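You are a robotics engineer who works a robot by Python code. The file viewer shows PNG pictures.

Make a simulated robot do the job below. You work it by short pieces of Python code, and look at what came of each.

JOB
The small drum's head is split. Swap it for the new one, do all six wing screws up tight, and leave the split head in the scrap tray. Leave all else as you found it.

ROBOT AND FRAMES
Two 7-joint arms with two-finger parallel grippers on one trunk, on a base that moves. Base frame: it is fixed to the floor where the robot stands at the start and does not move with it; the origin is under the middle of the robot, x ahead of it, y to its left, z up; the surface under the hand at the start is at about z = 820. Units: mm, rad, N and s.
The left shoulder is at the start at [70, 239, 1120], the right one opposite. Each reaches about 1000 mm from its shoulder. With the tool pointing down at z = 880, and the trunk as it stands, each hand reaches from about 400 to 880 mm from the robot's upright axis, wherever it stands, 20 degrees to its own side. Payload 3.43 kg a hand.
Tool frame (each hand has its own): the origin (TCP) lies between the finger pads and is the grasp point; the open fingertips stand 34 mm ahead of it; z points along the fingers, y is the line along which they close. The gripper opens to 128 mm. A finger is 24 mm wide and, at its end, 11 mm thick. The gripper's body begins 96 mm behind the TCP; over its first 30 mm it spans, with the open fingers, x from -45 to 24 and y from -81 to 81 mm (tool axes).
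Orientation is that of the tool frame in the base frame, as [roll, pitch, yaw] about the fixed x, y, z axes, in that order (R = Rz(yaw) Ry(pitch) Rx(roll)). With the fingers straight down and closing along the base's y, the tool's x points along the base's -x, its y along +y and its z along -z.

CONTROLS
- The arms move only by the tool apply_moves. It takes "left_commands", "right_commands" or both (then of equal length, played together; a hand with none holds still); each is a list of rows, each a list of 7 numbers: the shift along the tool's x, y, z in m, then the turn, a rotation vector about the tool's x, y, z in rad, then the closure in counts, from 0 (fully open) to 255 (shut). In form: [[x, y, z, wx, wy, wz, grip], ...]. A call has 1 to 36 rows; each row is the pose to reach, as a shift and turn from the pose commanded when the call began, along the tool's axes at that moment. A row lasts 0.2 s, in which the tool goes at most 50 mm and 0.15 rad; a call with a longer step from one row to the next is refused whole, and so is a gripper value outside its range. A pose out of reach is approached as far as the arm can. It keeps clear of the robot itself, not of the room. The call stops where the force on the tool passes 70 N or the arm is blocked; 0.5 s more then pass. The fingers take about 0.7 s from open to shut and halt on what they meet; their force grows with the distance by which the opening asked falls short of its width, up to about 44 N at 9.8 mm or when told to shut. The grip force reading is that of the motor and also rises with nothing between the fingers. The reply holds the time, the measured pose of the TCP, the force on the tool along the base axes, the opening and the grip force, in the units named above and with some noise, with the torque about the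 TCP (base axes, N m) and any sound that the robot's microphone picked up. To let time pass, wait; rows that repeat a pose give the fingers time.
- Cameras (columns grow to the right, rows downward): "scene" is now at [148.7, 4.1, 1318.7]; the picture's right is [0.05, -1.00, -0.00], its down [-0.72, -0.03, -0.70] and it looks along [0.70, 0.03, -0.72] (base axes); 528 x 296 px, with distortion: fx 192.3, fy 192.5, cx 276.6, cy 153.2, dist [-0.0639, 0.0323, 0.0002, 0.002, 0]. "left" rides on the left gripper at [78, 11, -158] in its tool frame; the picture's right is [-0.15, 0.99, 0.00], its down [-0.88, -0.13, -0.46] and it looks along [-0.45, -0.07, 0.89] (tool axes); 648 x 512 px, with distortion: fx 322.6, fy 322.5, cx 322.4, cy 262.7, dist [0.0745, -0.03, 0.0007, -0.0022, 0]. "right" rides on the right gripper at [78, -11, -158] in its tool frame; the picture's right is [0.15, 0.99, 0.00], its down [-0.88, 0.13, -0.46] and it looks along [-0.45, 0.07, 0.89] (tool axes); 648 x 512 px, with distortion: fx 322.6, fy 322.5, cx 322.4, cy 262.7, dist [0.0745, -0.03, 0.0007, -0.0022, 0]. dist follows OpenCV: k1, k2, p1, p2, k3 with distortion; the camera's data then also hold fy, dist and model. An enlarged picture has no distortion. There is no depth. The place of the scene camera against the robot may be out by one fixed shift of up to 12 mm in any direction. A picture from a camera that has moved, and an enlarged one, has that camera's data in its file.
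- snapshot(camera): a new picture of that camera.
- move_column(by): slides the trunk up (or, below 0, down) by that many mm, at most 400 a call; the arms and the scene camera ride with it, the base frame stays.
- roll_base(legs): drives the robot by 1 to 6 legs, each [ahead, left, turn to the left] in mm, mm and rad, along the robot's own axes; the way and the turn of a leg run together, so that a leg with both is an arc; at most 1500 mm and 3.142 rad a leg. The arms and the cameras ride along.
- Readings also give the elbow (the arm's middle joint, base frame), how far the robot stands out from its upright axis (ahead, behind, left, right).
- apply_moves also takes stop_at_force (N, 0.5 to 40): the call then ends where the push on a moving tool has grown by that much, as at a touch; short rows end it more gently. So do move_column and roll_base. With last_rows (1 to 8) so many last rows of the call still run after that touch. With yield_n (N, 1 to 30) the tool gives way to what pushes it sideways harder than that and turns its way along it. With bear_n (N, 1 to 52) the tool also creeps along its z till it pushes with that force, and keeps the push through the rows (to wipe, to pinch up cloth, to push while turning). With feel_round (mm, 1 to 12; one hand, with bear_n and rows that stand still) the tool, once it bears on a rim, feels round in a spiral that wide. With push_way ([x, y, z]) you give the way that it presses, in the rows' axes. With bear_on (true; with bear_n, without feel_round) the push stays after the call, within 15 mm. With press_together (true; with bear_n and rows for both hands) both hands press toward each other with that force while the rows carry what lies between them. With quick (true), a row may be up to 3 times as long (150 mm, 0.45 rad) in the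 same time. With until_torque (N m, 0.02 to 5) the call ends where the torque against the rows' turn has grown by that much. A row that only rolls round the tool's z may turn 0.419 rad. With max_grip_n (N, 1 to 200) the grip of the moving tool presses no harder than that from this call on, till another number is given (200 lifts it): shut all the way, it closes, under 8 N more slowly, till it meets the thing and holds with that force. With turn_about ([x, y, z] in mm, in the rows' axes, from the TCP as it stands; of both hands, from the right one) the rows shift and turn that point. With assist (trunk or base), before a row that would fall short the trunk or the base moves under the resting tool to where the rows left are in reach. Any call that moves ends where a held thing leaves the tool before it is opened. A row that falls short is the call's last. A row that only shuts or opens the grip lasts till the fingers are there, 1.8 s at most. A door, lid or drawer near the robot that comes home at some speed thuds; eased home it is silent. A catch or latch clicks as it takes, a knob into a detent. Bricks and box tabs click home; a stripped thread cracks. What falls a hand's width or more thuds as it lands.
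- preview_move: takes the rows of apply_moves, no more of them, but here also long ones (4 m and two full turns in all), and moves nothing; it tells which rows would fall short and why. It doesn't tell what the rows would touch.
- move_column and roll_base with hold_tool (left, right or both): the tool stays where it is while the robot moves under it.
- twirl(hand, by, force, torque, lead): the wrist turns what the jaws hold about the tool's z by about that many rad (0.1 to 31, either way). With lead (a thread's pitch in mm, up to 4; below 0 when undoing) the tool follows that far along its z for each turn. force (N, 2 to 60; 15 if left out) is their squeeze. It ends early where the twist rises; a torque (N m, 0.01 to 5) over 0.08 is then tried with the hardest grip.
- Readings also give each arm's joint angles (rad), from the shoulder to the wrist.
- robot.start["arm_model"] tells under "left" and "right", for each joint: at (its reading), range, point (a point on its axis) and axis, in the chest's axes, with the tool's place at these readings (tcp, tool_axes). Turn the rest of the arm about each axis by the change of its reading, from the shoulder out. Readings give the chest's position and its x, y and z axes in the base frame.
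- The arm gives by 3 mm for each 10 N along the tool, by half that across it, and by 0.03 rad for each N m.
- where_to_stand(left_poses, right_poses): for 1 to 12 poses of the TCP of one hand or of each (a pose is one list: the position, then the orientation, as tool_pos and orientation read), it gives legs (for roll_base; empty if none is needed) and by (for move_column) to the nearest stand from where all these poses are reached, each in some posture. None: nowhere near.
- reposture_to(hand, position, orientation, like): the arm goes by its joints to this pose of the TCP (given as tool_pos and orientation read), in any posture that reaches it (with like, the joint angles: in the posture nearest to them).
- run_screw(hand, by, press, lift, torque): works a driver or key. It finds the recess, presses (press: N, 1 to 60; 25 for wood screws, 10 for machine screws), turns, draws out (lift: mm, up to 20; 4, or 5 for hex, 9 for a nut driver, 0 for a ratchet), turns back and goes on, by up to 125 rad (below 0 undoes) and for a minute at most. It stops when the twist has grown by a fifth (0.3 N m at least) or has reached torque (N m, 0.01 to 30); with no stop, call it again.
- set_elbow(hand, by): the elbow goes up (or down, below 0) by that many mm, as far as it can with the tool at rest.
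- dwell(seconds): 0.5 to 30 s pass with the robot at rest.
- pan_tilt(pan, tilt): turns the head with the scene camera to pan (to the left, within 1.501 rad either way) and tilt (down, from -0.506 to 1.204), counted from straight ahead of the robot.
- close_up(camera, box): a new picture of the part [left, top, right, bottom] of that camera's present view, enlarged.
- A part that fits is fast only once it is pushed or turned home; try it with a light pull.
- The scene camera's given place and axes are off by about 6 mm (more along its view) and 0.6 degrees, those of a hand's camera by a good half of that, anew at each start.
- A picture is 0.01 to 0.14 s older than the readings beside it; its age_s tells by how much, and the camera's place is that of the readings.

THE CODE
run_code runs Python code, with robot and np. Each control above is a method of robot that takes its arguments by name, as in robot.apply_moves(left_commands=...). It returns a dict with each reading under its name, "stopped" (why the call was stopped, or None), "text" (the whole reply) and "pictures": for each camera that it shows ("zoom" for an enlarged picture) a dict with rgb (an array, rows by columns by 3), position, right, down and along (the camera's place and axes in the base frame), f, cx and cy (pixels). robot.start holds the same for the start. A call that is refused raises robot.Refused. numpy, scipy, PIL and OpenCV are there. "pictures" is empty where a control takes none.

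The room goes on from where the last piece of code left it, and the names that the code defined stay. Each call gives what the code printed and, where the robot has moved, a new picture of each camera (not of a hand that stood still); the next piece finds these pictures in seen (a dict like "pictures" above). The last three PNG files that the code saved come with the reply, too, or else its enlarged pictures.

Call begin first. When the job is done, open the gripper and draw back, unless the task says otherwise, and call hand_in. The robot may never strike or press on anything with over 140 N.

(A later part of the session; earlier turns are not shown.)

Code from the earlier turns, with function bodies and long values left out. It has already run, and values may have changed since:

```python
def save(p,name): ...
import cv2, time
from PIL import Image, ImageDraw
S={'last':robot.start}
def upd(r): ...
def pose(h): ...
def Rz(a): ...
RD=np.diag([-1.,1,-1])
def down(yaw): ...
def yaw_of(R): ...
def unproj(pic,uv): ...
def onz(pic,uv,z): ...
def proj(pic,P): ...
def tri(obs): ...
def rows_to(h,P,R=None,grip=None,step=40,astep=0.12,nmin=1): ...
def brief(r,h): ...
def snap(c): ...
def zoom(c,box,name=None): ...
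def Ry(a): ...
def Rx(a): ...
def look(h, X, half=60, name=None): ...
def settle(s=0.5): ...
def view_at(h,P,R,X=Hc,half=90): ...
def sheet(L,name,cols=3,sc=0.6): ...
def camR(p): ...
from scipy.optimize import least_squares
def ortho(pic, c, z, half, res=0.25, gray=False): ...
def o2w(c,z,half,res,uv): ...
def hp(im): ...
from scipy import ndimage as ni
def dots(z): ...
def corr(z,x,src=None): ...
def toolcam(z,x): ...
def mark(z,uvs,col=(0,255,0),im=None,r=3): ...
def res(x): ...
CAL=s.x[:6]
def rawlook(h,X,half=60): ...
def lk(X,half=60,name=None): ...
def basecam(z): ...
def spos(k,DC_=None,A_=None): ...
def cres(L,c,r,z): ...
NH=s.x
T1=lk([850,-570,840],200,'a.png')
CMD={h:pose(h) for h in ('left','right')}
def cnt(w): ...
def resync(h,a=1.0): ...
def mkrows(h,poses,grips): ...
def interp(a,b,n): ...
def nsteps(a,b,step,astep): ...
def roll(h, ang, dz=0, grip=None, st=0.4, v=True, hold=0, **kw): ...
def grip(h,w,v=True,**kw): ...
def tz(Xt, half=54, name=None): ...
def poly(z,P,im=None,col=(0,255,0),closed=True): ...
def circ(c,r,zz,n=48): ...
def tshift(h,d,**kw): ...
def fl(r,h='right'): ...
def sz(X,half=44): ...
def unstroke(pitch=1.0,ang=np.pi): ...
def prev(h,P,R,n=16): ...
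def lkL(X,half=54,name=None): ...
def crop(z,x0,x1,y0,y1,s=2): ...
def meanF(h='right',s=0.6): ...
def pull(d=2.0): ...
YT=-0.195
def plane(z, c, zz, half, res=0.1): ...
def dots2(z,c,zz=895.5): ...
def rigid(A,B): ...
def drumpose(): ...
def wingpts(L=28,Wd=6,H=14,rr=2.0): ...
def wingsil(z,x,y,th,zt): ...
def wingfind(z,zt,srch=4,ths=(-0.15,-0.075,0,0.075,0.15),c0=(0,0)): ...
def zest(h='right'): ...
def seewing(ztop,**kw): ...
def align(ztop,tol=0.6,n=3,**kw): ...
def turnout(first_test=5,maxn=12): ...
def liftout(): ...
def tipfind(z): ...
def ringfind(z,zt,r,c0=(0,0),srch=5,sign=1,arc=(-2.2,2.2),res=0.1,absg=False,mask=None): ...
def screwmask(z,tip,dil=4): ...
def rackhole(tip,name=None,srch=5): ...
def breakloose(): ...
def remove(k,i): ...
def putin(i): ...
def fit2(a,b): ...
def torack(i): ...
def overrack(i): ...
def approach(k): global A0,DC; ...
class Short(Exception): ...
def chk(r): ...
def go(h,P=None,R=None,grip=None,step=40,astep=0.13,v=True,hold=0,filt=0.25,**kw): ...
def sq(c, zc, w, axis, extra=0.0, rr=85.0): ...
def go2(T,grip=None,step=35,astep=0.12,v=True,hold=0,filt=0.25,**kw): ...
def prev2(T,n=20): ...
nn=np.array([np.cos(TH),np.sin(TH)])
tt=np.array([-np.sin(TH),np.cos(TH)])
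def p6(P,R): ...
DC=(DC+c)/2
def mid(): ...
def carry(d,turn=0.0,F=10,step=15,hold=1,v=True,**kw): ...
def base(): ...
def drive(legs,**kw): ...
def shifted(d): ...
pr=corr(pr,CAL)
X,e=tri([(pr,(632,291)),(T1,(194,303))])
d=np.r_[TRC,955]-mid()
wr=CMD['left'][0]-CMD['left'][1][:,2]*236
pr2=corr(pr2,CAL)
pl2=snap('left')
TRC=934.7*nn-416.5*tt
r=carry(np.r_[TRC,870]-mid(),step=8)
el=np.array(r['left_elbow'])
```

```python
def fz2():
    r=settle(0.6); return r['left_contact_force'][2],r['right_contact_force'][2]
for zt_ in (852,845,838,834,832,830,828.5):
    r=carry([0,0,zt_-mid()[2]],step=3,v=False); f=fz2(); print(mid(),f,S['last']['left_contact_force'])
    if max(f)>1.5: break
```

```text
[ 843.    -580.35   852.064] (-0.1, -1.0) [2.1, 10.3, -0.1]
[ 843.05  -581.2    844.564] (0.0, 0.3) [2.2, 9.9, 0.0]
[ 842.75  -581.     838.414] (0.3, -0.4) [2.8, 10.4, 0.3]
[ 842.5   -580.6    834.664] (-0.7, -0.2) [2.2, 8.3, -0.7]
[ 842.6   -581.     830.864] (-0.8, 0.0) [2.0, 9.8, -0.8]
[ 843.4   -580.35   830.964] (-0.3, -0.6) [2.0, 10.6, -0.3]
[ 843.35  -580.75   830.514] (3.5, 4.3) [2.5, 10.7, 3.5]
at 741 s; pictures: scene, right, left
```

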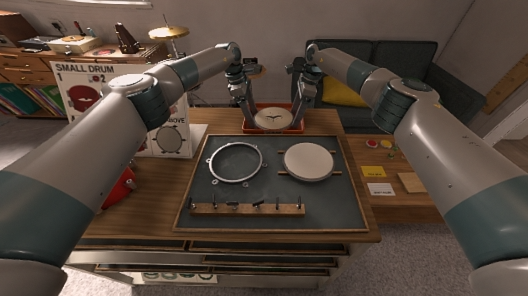

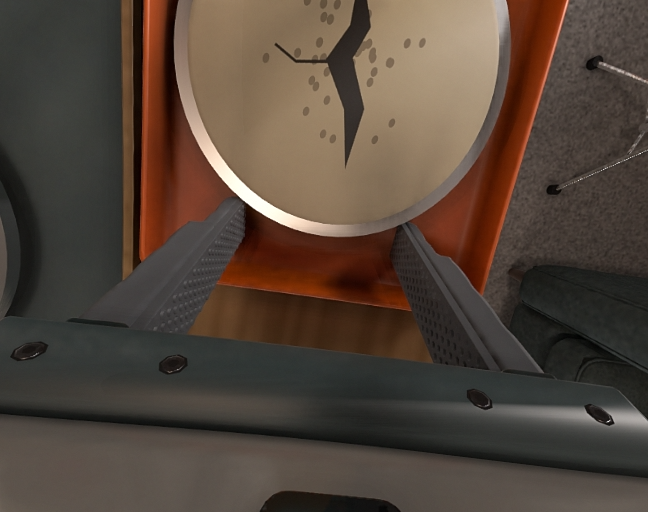

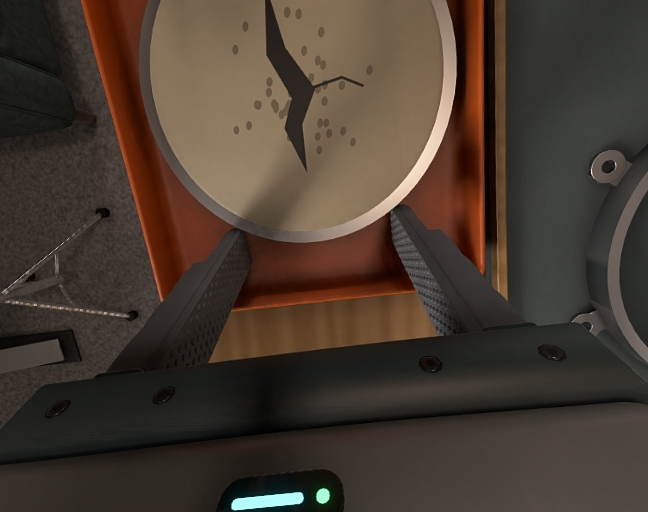

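```python
r=carry([0,0,1.5],v=False)
def part(d,axis,dz=0,**kw):
    u=np.array([np.cos(axis),np.sin(axis),0])
    return go2({'left':(CMD['left'][0]+d*u+[0,0,dz],CMD['left'][1]),'right':(CMD['right'][0]-d*u+[0,0,dz],CMD['right'][1])},**kw)
AX=np.pi/2+base()[2]
part(8,AX,step=1.5,filt=0); settle()
part(0,AX,dz=80,step=10,v=False); part(15,AX,dz=30,v=False)
zoom('scene',[225,80,325,150],'c.png');
```

```text
left stop: None t 743.3 pos [858.2, -488.9, 858.6] ori [-3.137, -0.266, -1.755] F [0.0, -0.1, -0.1] T [0.0, 0.0, 0.0] w 90.1 gf 0.2
right stop: None t 743.3 pos [826.2, -673.6, 859.9] ori [-3.14, -0.264, 1.389] F [-0.5, 1.3, 1.2] T [0.03, -0.01, -0.02] w 89.4 gf 0.1
at 748 s; pictures: scene, right, left, c.png
```

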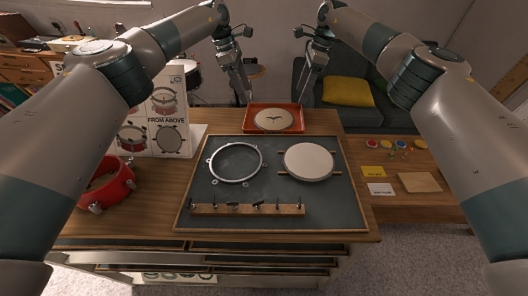

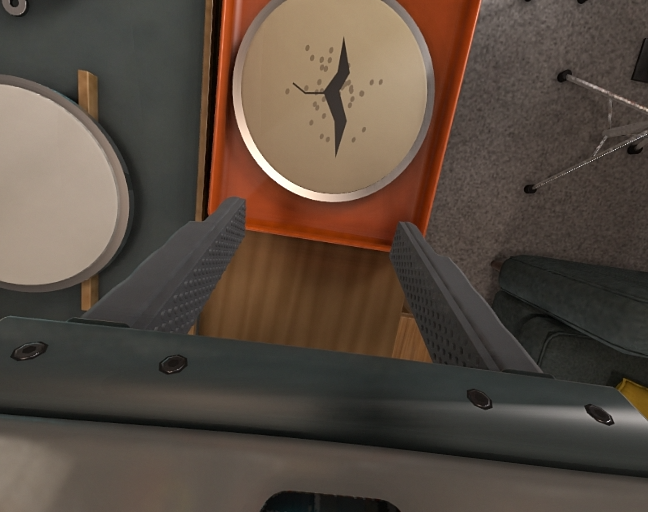

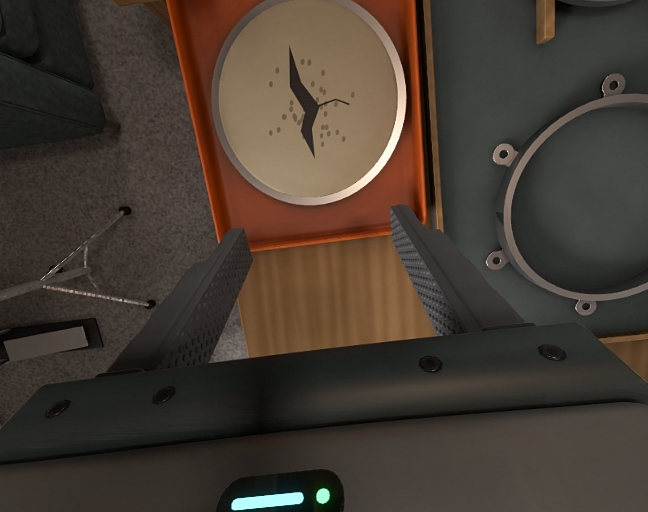

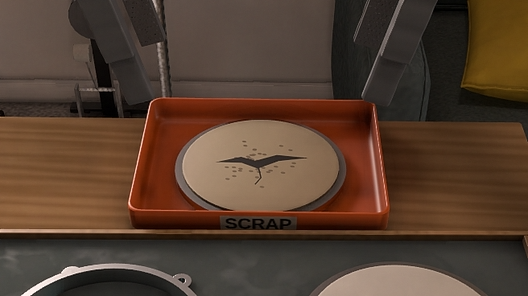

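```python
b=base(); hd=np.array([np.cos(b[2]),np.sin(b[2])])
go2(sq(b[:2]+610*hd,960,90,AX,20),v=False)
r=drive([[-50,0,0],[0,-110,0]])
AX=np.pi/2+YT
NC=NH[:2]+[-1,-0.5]
go2(sq(NC,930,110,AX,20),grip=cnt(110),v=False);settle()
N5=lk([*NC,848],200)
im=poly(N5,circ(NC,85,848,90)); im=poly(N5,circ(NC,77,851.5,90),im); Image.fromarray(im).save('a.png')
```

```text
left stop: None t 752.8 pos [591.3, -534.7, 992.0] ori [3.138, -0.261, -1.752] F [0.4, -0.4, -0.4] T [-0.04, 0.02, -0.02] w 90.1 gf 0.0
right stop: None t 752.8 pos [550.1, -751.9, 986.8] ori [-3.14, -0.262, 1.387] F [0.7, 0.1, 0.2] T [-0.02, 0.02, 0.0] w 89.4 gf 0.2
base [ -31.9   -536.1     -0.186] n,t 67.25807022927852 -532.8200183824116
at 755 s; pictures: scene, right, left, a.png
```

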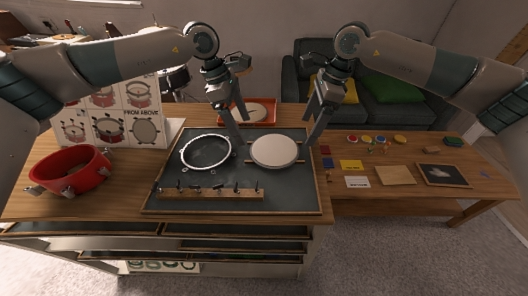

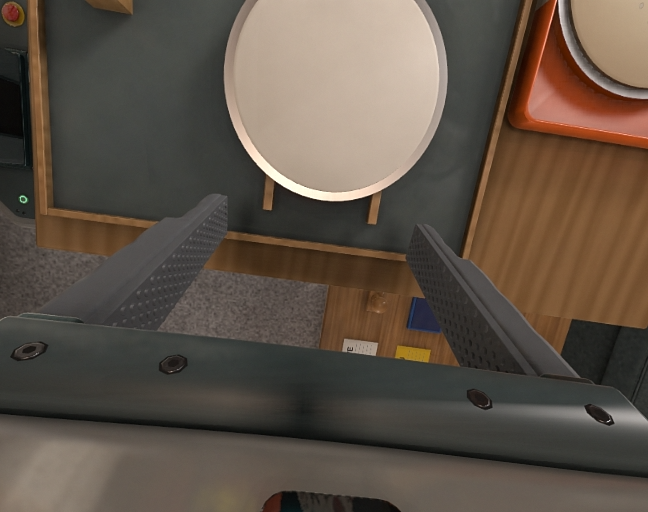

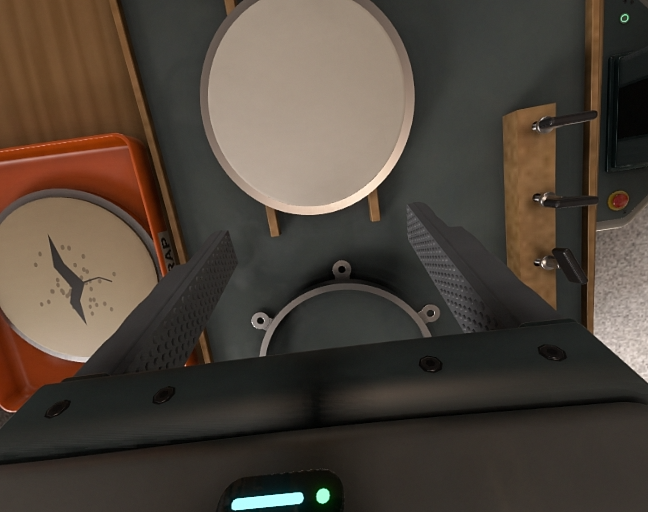

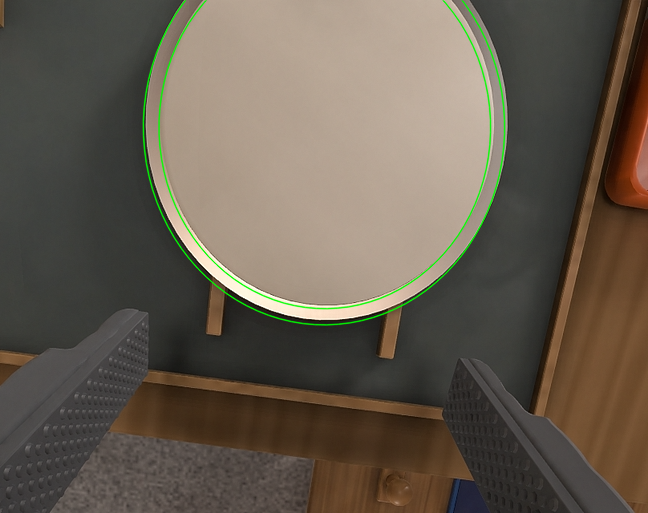

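```python
def circfit(z,c,r,zz,srch=5,sign=-1,res=0.15,free_r=False,angs=None):
    # radial edge search round a circle on the plane zz; sign=-1: brighter inside
    g=cv2.GaussianBlur(np.log(z['rgb'].astype(np.float32).mean(2)+8),(0,0),0.8)
    A=np.linspace(0,2*np.pi,180,endpoint=False) if angs is None else angs; rs=np.arange(r-srch,r+srch,res); pts=[]
    for a in A:
        P=np.c_[c[0]+rs*np.cos(a),c[1]+rs*np.sin(a),np.full(len(rs),zz)]; uv=proj(z,P)
        if uv.min()<2 or uv[:,0].max()>g.shape[1]-3 or uv[:,1].max()>g.shape[0]-3: continue
        d=np.gradient(ni.map_coordinates(g,[uv[:,1],uv[:,0]],order=1)); d=np.abs(d) if sign==0 else d*sign; k=d.argmax()
        if d[k]>0.012: pts.append(P[k,:2])
    pts=np.array(pts)
    f=lambda q:np.linalg.norm(pts-q[:2],axis=1)-(q[2] if free_r else r)+0*q[2]
    s=least_squares(f,[*c,r],loss='cauchy',f_scale=0.3)
    return s.x,int((np.abs(s.fun)<0.5).sum()),len(pts)
print(circfit(N5,NC+[1,1.5],85,848,3,free_r=True),circfit(N5,NC+[1,1.5],77,851.5,3,sign=0,free_r=True))
NC=circfit(N5,NC+[1,1.5],85,848,3)[0][:2]; print(NC)
n2=np.array([np.cos(YT),np.sin(YT)])
print((onz(N5,[(206,333),(221,335),(378,356),(393,359)],840)[:,:2]-NC)@n2)
```

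```text
(array([ 581.674, -650.112,   85.014]), 129, 129) (array([ 581.602, -650.562,   77.368]), 116, 116)
[ 581.673 -650.124]
[-47.652 -39.887  42.976  51.143]
at 755 s; pictures: none, as the robot has not moved
```

```python
WQ=46
go2(sq(NC,880,WQ,AX,8),grip=cnt(WQ),v=False)
r=go2(sq(NC,841.5,WQ,AX,7),step=5,stop_at_force=4);settle()
z=tz([12,0,34],110,'a.png')
p,R=pose('left'); z=lkL(p+R@[12,0,34],110,'b.png')
```

```text
left stop: None t 758.4 pos [604.0, -543.5, 869.8] ori [3.137, -0.26, -1.759] F [-0.1, -0.1, -0.3] T [0.01, 0.0, -0.03] w 45.9 gf 0.0
right stop: None t 758.4 pos [560.3, -758.7, 872.0] ori [-3.138, -0.262, 1.379] F [-0.7, -0.2, 0.4] T [0.01, 0.03, -0.01] w 46.6 gf 0.0
at 759 s; pictures: scene, right, left, a.png, b.png
```

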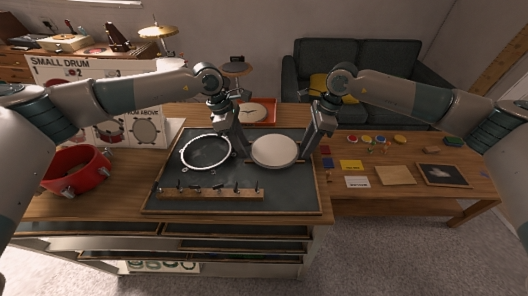

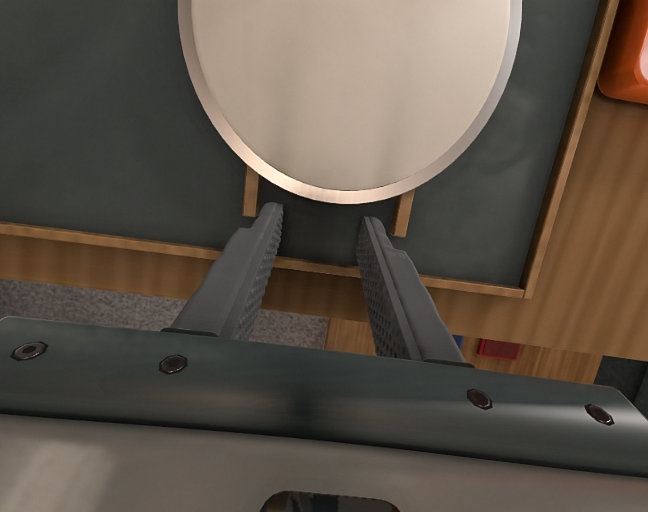

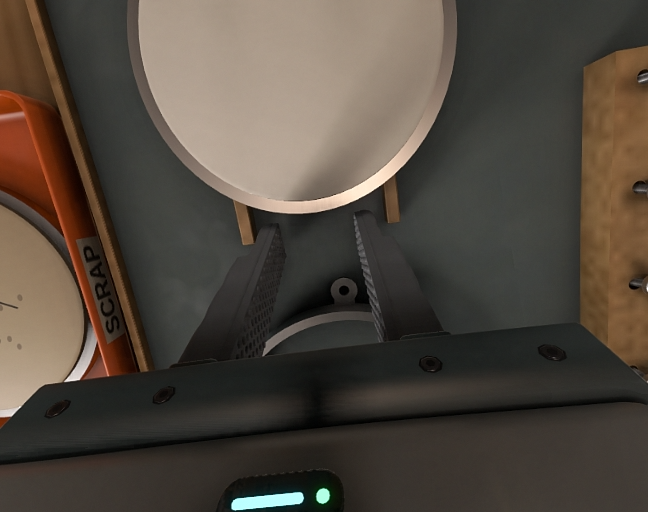

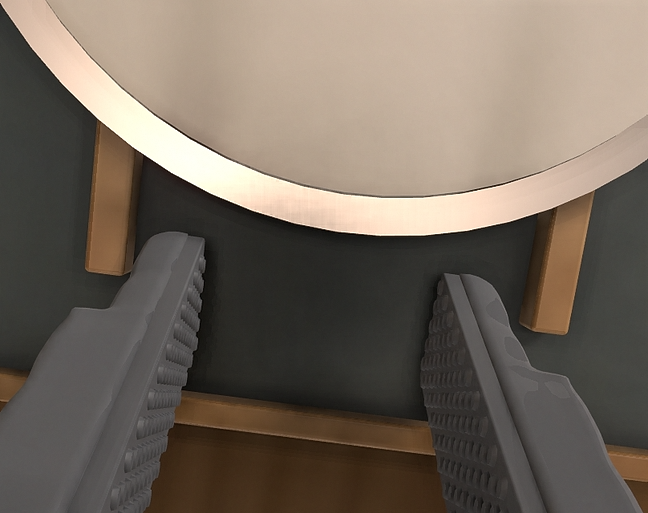

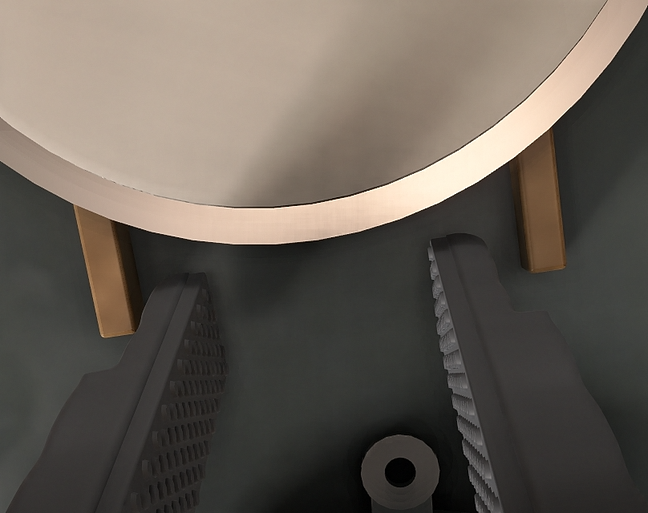

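```python
T=sq(NC,841.5,WQ,AX,0.5); T['right']=(T['right'][0]+np.r_[1.0*n2,0],T['right'][1])
go2(T,step=2,filt=0)
r=carry([0,0,0],hold=7)
g0=snap('right')
r=carry([0,0,25],step=3)
g1=snap('right')
zoom('scene',[225,115,325,185],'c.png');
Image.fromarray(((g0['rgb'].astype(int)+g1['rgb'])//2).astype(np.uint8)).save('a.png')
```

```text
left stop: None t 760.2 pos [601.0, -549.6, 870.0] ori [-3.138, -0.26, -1.763] F [-0.6, -0.4, 0.4] T [-0.01, 0.0, -0.03] w 45.9 gf 0.0
right stop: None t 760.2 pos [564.1, -751.4, 870.3] ori [3.139, -0.259, 1.378] F [1.2, -0.1, -0.1] T [-0.02, 0.0, 0.02] w 46.6 gf 0.1
left stop: None t 761.9 pos [603.7, -551.5, 868.7] ori [-3.14, -0.249, -1.768] F [2.2, 11.1, -0.3] T [0.27, -0.09, -0.01] w 45.9 gf 0.1
right stop: None t 761.9 pos [564.1, -749.9, 871.0] ori [3.139, -0.251, 1.375] F [-1.8, -8.9, 0.7] T [-0.29, 0.08, 0.01] w 46.5 gf 1.1
left stop: None t 764.2 pos [601.6, -552.4, 894.1] ori [-3.14, -0.249, -1.766] F [2.2, 9.7, -1.2] T [0.26, -0.08, 0.01] w 45.9 gf 0.1
right stop: None t 764.2 pos [563.6, -749.1, 895.2] ori [3.14, -0.249, 1.375] F [-2.3, -9.3, -0.7] T [-0.31, 0.06, -0.05] w 46.5 gf 0.2
at 764 s; pictures: scene, right, left, c.png, a.png
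```

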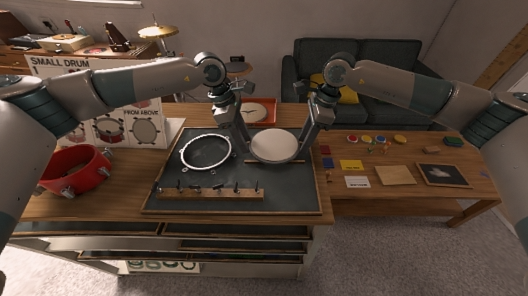

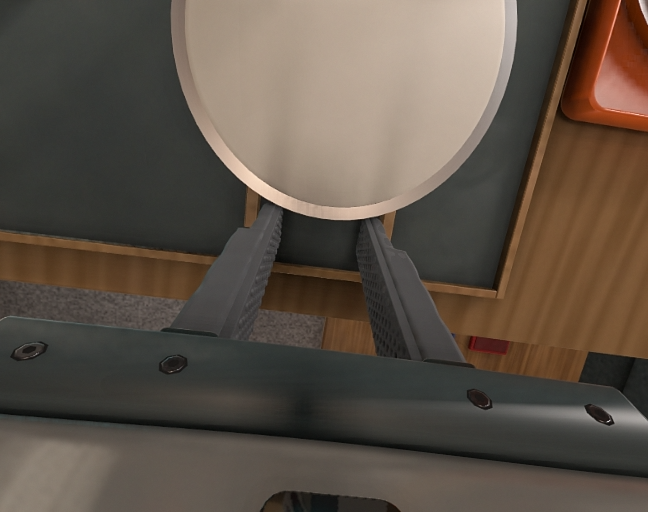

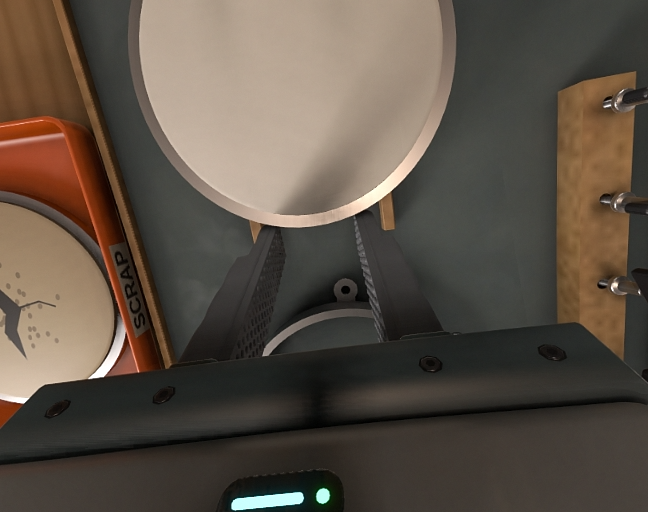

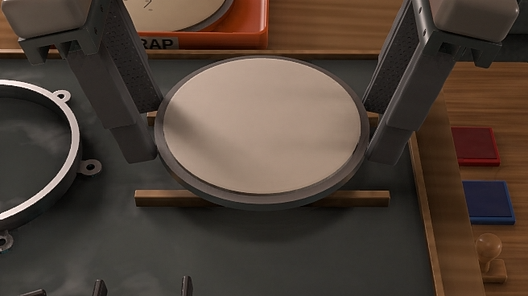

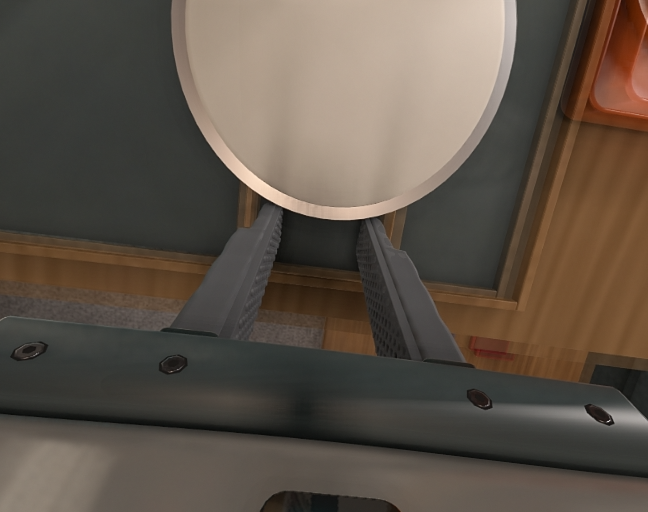

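```python
r=carry(np.r_[-25*nn,955-mid()[2]],step=10,v=False)
r=drive([[-67,0,0],[0,533,0]])
r=drive([[0,0,-base()[2]]])
print(mid())
```

```text
left stop: None t 785.8 pos [610.8, -6.3, 983.7] ori [-3.14, -0.252, -1.772] F [1.6, 9.4, -0.9] T [0.25, -0.08, 0.02] w 45.9 gf 0.0
right stop: None t 785.8 pos [573.5, -205.1, 985.5] ori [3.14, -0.248, 1.368] F [-1.2, -9.5, -0.8] T [-0.3, 0.08, 0.0] w 46.5 gf 0.7
base [ 4.9    4.    -0.187] n,t 4.08060149397597 4.833083016808328
left stop: None t 788.9 pos [603.4, 107.3, 984.4] ori [-3.14, -0.249, -1.581] F [-0.5, 9.8, -0.6] T [0.28, 0.0, 0.02] w 45.9 gf 0.1
right stop: None t 788.9 pos [602.6, -94.9, 985.9] ori [3.14, -0.25, 1.559] F [-0.5, -10.4, 0.8] T [-0.31, 0.04, 0.06] w 46.5 gf 0.6
base [8.1   3.6   0.002] n,t 7.299576109403926 5.028537423845967
[603.      6.2   955.414]
at 789 s; pictures: scene, right, left
```

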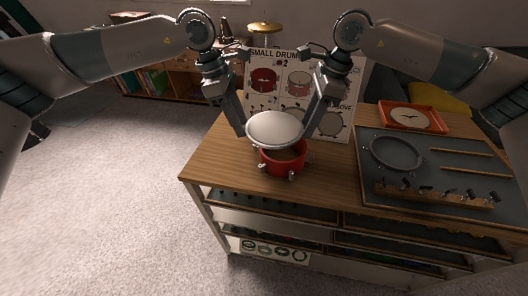

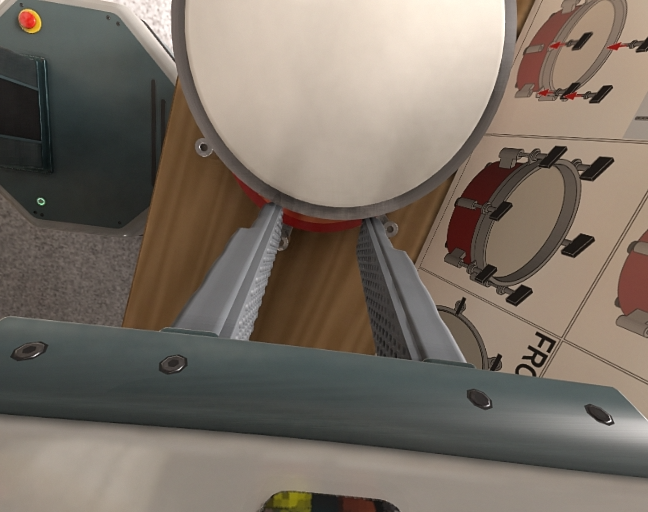

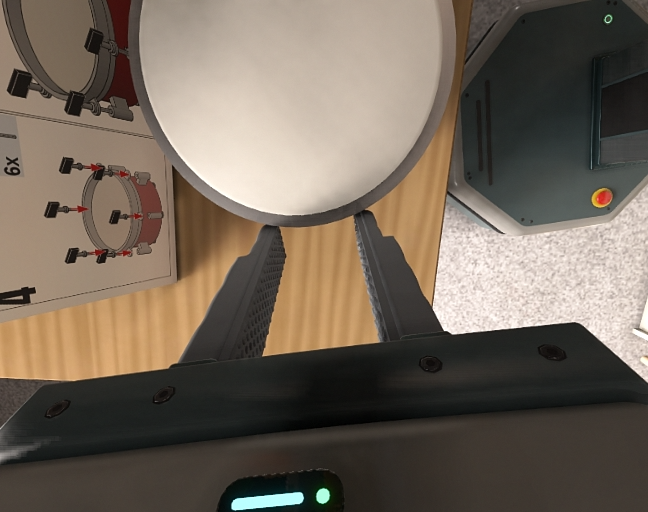

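```python
r=carry([-15,70,0],step=10,v=False);settle()
Z5=lk([598,-70,885],150)
im=poly(Z5,circ(DC,76,894,90))
for k in 'ABCDEF': im=poly(Z5,circ(spos(k),7,871),im,(255,0,0))
Image.fromarray(im).save('a.png'); save(Z5,'b.png')
zoom('scene',[240,115,328,185],'c.png');
```

```text
at 792 s; pictures: scene, right, left, a.png, b.png, c.png
```

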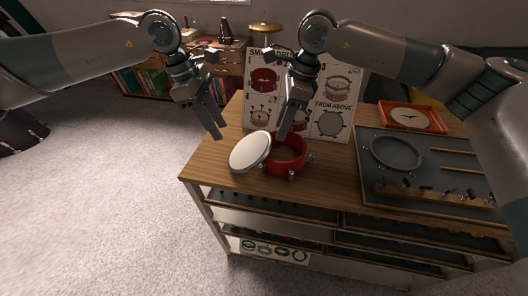

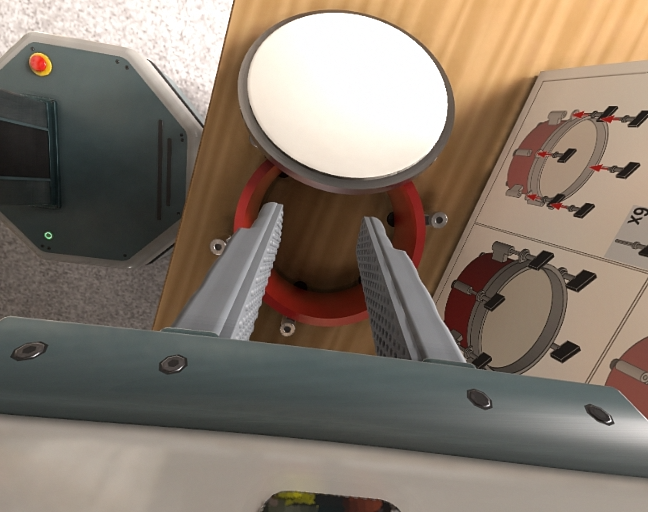

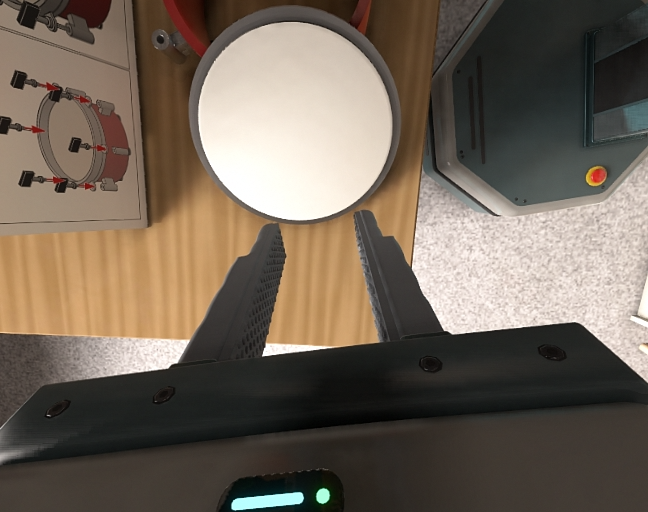

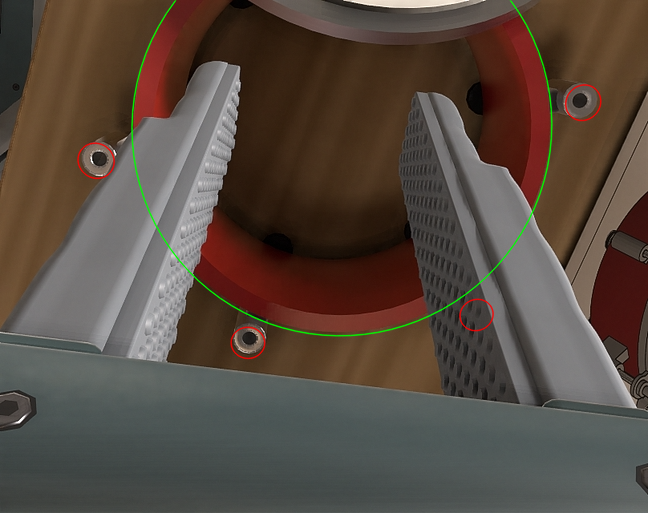

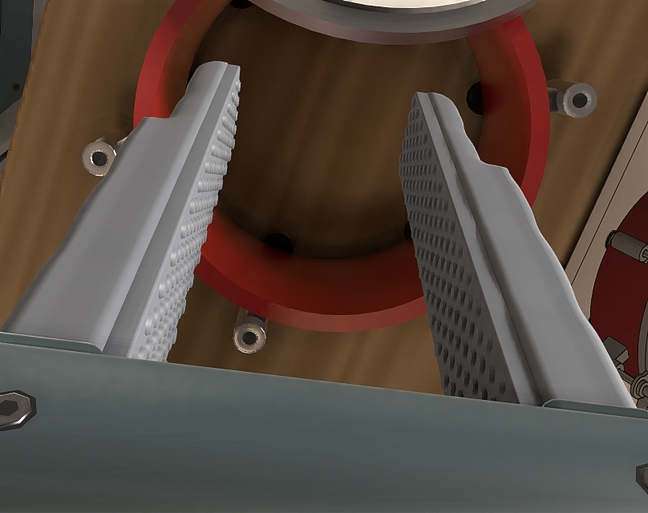

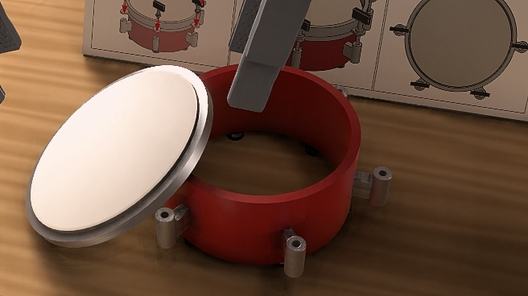

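```python
print(r['text'])
print(CMD)
Z6=lk([590,70,860],140,'a.png')
z=lkL([590,80,860],150,'b.png')
zoom('scene',[215,118,290,185],'c.png');
```

```text
clock: 791.1
left_tool_pos: [586.9, 170.9, 986.8]
left_orientation: [-3.139, -0.26, -1.584]
left_contact_force: [0.1, 0.2, -0.4]
left_torque: [-0.01, -0.03, 0.01]
left_grip_width: 45.9
left_gripper_force: 0.0
left_joint angles: [1.67, 0.75, -1.447, 1.854, -1.335, 1.496, -0.464]
left_elbow: [407.8, 515.3, 1161.0]
right_tool_pos: [587.6, -17.3, 985.9]
right_orientation: [3.141, -0.262, 1.563]
right_contact_force: [0.5, -0.4, -0.6]
right_torque: [0.0, -0.03, 0.02]
right_grip_width: 46.4
right_gripper_force: 0.1
right_joint angles: [1.613, 0.456, -1.367, 1.785, -1.435, 1.522, -0.215]
right_elbow: [472.6, -393.6, 1143.5]
left joints allow a turn about the tool's z of: [2.443, -3.491]
right joints allow a turn about the tool's z of: [3.316, -2.793]
trunk travel left (down, up): [-601.0, 339.0]
robot x, y, heading: [8.1, 3.6, 0.002]
stands out: [648.0, 299.0, 583.0, 470.0]
chest position: [11.3, 6.8, 1119.2]
chest axes: [[1.0, 0.0027, -0.0046], [-0.0027, 1.0, -0.0005], [0.0046, 0.0005, 1.0]]
head pan, tilt: [-0.002, 0.799]
{'left': (array([586.9, 170.9, 986.8]), array([[-0.007, -1.   , -0.002],
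       [-0.966,  0.007, -0.259],
       [ 0.259,  0.   , -0.966]])), 'right': (array([587.6, -17.3, 985.9]), array([[ 0.007,  1.   ,  0.002],
       [ 0.966, -0.007,  0.259],
       [ 0.259,  0.   , -0.966]]))}
at 792 s; pictures: a.png, b.png, c.png
```

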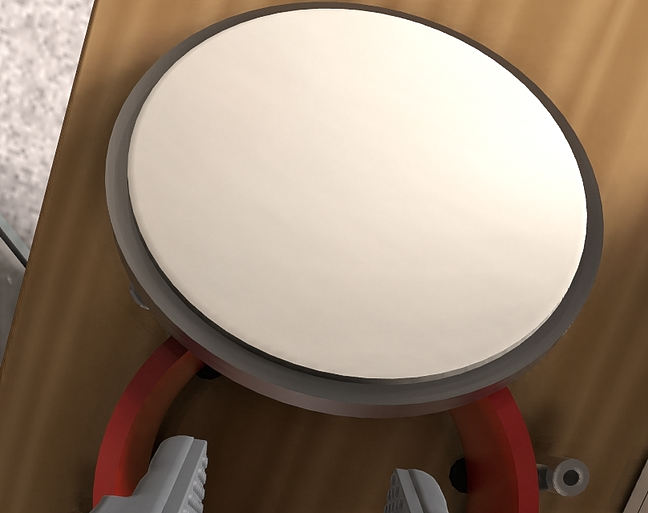

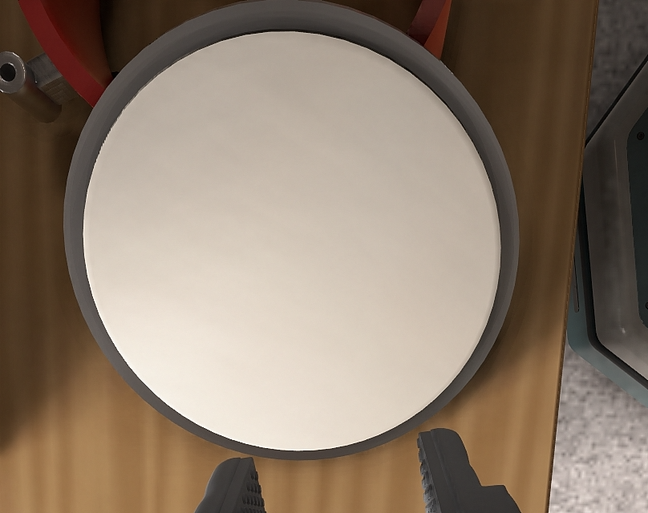

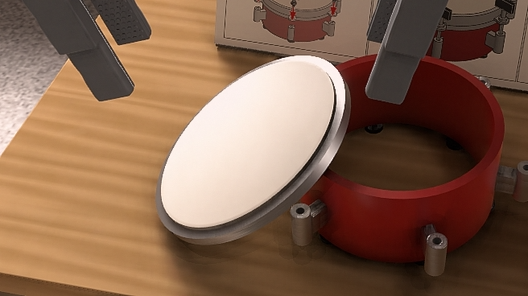

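```python
go('left',CMD['left'][0]+[0,30,80],v=False)
go('left',[480,300,1080],down(0.3),grip=0,v=False)
go('right',[590,20,1040],down(-1.0),grip=0,v=False);settle()
Z7=lk([590,70,860],130,'a.png')
Rv=Rx(0.6)@down(0.15)
go('right',[620,-50,1010],Rv,v=False);settle()
Z8=lk([590,70,870],130,'b.png')
```

```text
at 800 s; pictures: scene, right, left, a.png, b.png
```

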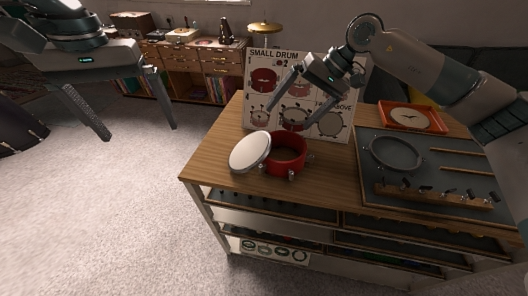

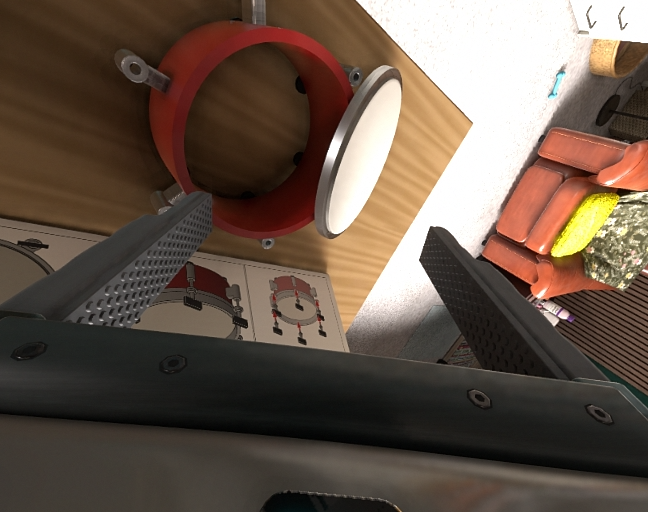

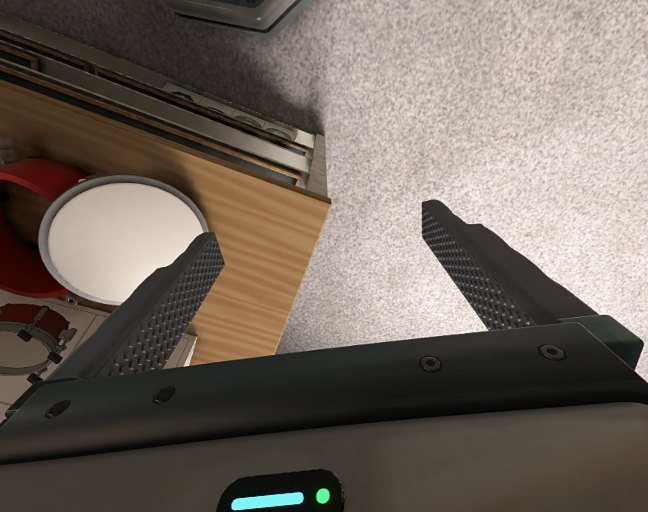

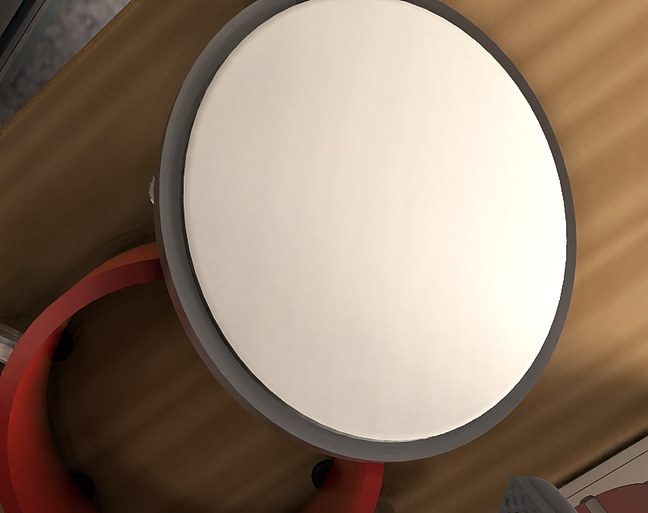

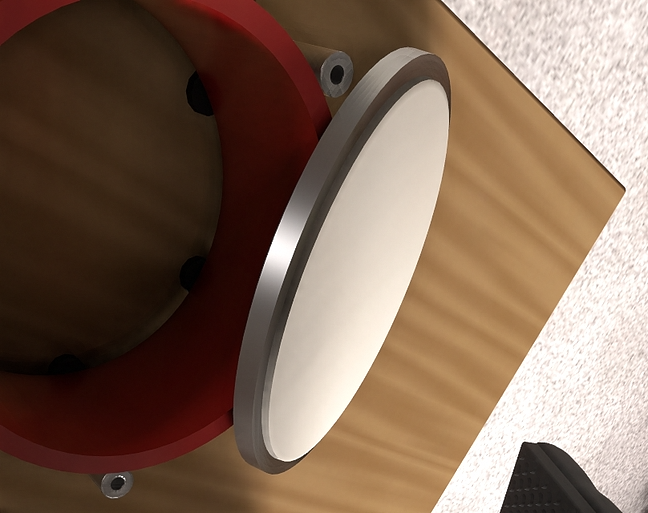

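```python
def brightedge(z,seed,thr):
    g=cv2.GaussianBlur(z['rgb'].astype(np.float32)[...,2],(0,0),0.7); lab,n=ni.label(ni.binary_opening(g>thr,iterations=2)); m=ni.binary_fill_holes(lab==lab[seed[1],seed[0]])
    c=max(cv2.findContours(m.astype(np.uint8),cv2.RETR_EXTERNAL,cv2.CHAIN_APPROX_NONE)[0],key=len)[:,0].astype(float)
    c=c[(c[:,0]>2)&(c[:,1]>2)&(c[:,0]<645)&(c[:,1]<509)]; return c[::8]
E=[(Z6,brightedge(Z6,(350,200),140)),(Z7,brightedge(Z7,(380,220),140)),(Z8,brightedge(Z8,(360,260),125))]
def onplane(z,uv,c,m):
    D=unproj(z,uv); p=z['position']; t=((c-p)@m)/(D@m); return p+D*t[:,None]
def nrm(a,b): v=np.array([a,b,1.]); return v/np.linalg.norm(v)
def res(x):
    m=nrm(x[3],x[4]); return np.concatenate([(np.linalg.norm(onplane(z,uv,x[:3],m)-x[:3],axis=1)-x[5])*w for (z,uv),w in zip(E,(1,1,0.5))])
s=least_squares(res,[585,85,875,-0.1,0.7,77],loss='soft_l1',f_scale=0.4); print(s.x,np.median(np.abs(s.fun)))
HF=s.x[:3]; HM=nrm(s.x[3],s.x[4]); print(HM,np.degrees(np.arccos(HM[2])))
def circ3(c,m,r,n=90):
    a=np.cross(m,[1,0,0]);a/=np.linalg.norm(a);b=np.cross(m,a);t=np.linspace(0,2*np.pi,n,endpoint=False)
    return c+r*(np.cos(t)[:,None]*a+np.sin(t)[:,None]*b)
print('lowest',circ3(HF-11.5*HM,HM,85)[:,2].min())
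for z,nm in ((Z7,'a.png'),(Z8,'b.png')):
    im=poly(z,circ3(HF,HM,77)); im=poly(z,circ3(HF-3.5*HM,HM,85),im,(255,0,0)); im=poly(z,circ3(HF-11.5*HM,HM,85),im,(0,200,255))
    im=poly(z,circ(DC,75.5,893,90),im,(255,255,0))
    for k in 'ABCDEF': im=poly(z,circ(spos(k),7,870.5),im,(255,0,255))
    Image.fromarray(im).save(nm)
```

```text
[598.889  92.769 872.997   0.006   0.585  77.055] 0.23489223128477477
[0.006 0.505 0.863] 30.348906132856325
lowest 820.1269238913281
at 800 s; pictures: a.png, b.png
```

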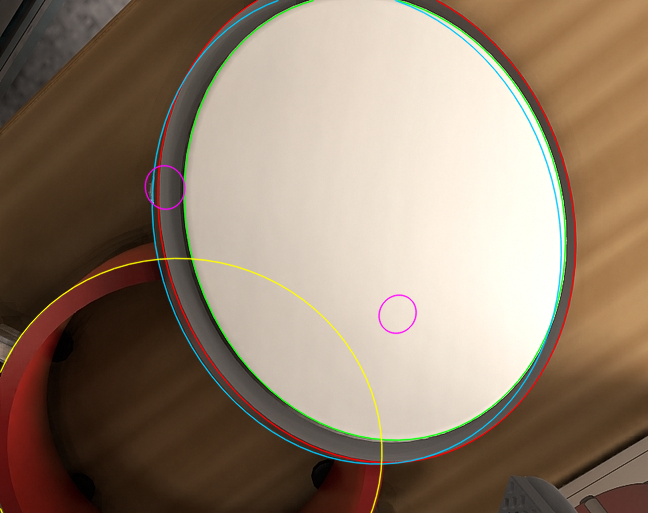

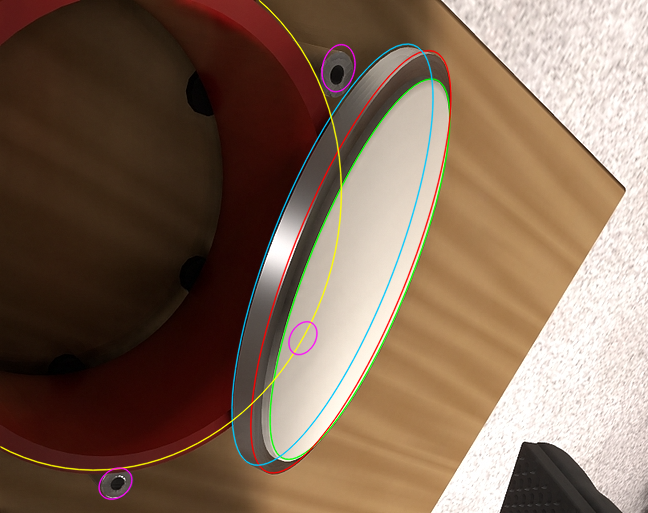

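```python
go('right',[598,-60,1030],down(-0.2),v=False);settle()
Z9=lk([598,-30,880],170,'a.png')
def lugfind(z,xy,zz=870.5):
    return ringfind(z,zz,3.1,c0=xy,srch=3.5,arc=(-3.1,3.1))
for z,ks in ((Z5,'ABE'),(Z9,'ABEF'),(Z8,'CE')):
    for k in ks: c,s_=lugfind(z,spos(k)); print(k,c-spos(k),round(s_,2),end=' | ')
    print()
def redz(z):
    rgb=z['rgb'].astype(np.float32); o=dict(z); o['rgb']=np.repeat((60*rgb[...,0]/(rgb[...,1]+10))[...,None],3,2); return o
for z in (Z5,Z9,Z8,Z7):
    for zz in (890,893,896): print(zz,circfit(redz(z),DC,75.5,zz,4,free_r=True),end=' ')
    print()
Hm=HF-7.5*HM; Ad=np.array([0,0,-1.])+HM[2]*HM; Ad/=np.linalg.norm(Ad)
RP=np.stack([np.cross(HM,Ad),HM,Ad],1); PP=Hm-(85-7+34)*Ad; print(PP,RP)
print(prev('right',PP-40*Ad,RP))
for tl in (0.0,0.12):
    Rl=Rx(np.pi/2-tl)@RD; Pl=np.r_[DC,889+85*tl]-112*Rl[:,2]; print(tl,Pl,prev('right',Pl,Rl))
```

```text
A [0.5 1.9] 0.49 | B [1.2 0.9] 0.46 | E [-1.3  0.6] 0.48 | 
A [1.2 0.6] 0.49 | B [ 1.9 -0.2] 0.47 | E [-0.4 -0.5] 0.48 | F [-0.2  0.4] 0.47 | 
C [2.  0.2] 0.46 | E [0.  0.8] 0.47 | 
890 (array([597.959, -20.521,  76.619]), 83, 85) 893 (array([597.718, -20.078,  75.761]), 83, 85) 896 (array([597.494, -19.721,  74.876]), 83, 85) 
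890 (array([599.193, -20.946,  76.517]), 134, 136) 893 (array([598.459, -21.323,  75.693]), 133, 135) 896 (array([597.66 , -21.636,  74.916]), 133, 136) 
890 (array([599.645, -18.492,  76.726]), 36, 52) 893 (array([599.153, -19.844,  75.672]), 49, 51) 896 (array([598.521, -21.496,  74.672]), 48, 50) 
890 (array([598.802, -21.532,  76.824]), 24, 33) 893 (array([598.368, -20.799,  76.177]), 26, 33) 896 (array([597.835, -20.034,  75.483]), 25, 32) 
[597.78   -7.666 923.114] [[-1.     0.006  0.01 ]
 [ 0.011  0.505  0.863]
 [ 0.     0.863 -0.505]]
every row is in reach
0.0 [ 597.866 -132.914  889.   ] every row is in reach
0.12 [ 597.866 -132.108  912.608] every row is in reach
at 803 s; pictures: scene, right, a.png
```

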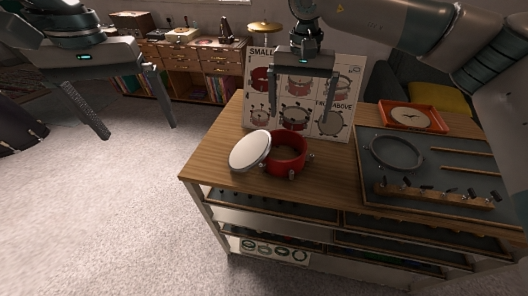

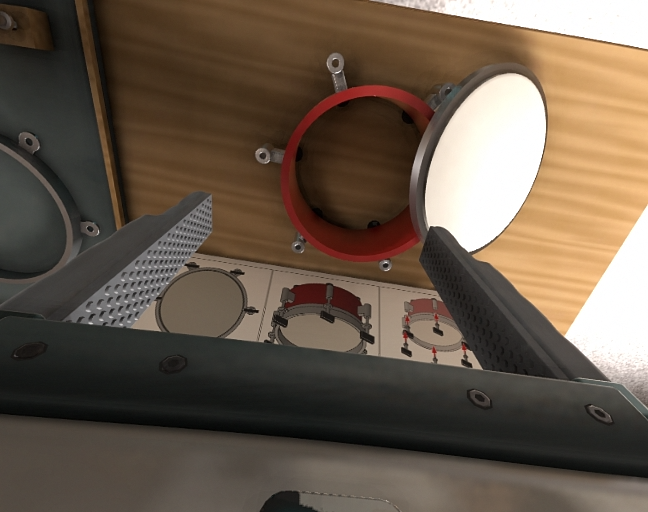

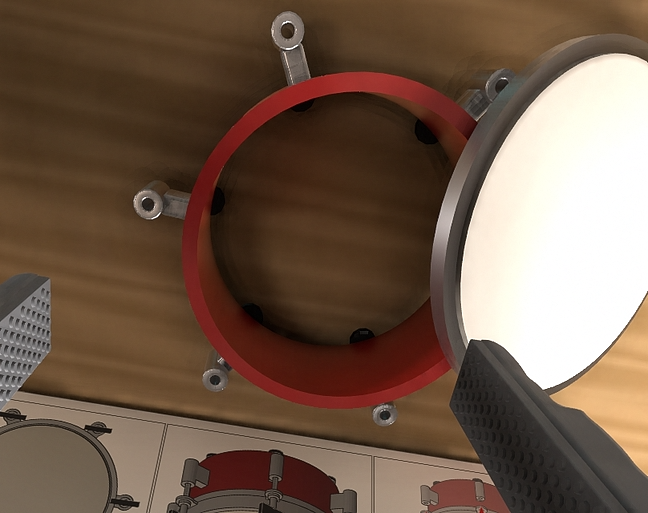

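```python
DC=np.array([598.4,-20.6]); RS=96.3
grip('right',26,v=False)
go('right',PP-70*Ad+[0,0,15],RP,v=False,step=20)
go('right',PP-18*Ad,RP,step=8,stop_at_force=2);settle()
def headoverlay(z,c,m,im=None):
    im=poly(z,circ3(c+7.5*m,m,77,180),im); im=poly(z,circ3(c+4*m,m,85,180),im,(255,0,0)); return poly(z,circ3(c-4*m,m,85,180),im,(0,200,255))
z=tz([0,0,45],70); Image.fromarray(headoverlay(z,np.array([0,0,34+11+85.]),np.array([0,1,0.]))).save('a.png')
zoom('scene',[225,105,325,185],'c.png');
```

```text
right stop: None t 809.6 pos [595.8, -24.1, 932.4] ori [2.104, 0.0, 3.132] F [0.3, -0.4, -1.0] T [0.04, -0.03, 0.0] w 26.0 gf 0.0
at 810 s; pictures: scene, right, a.png, c.png
```

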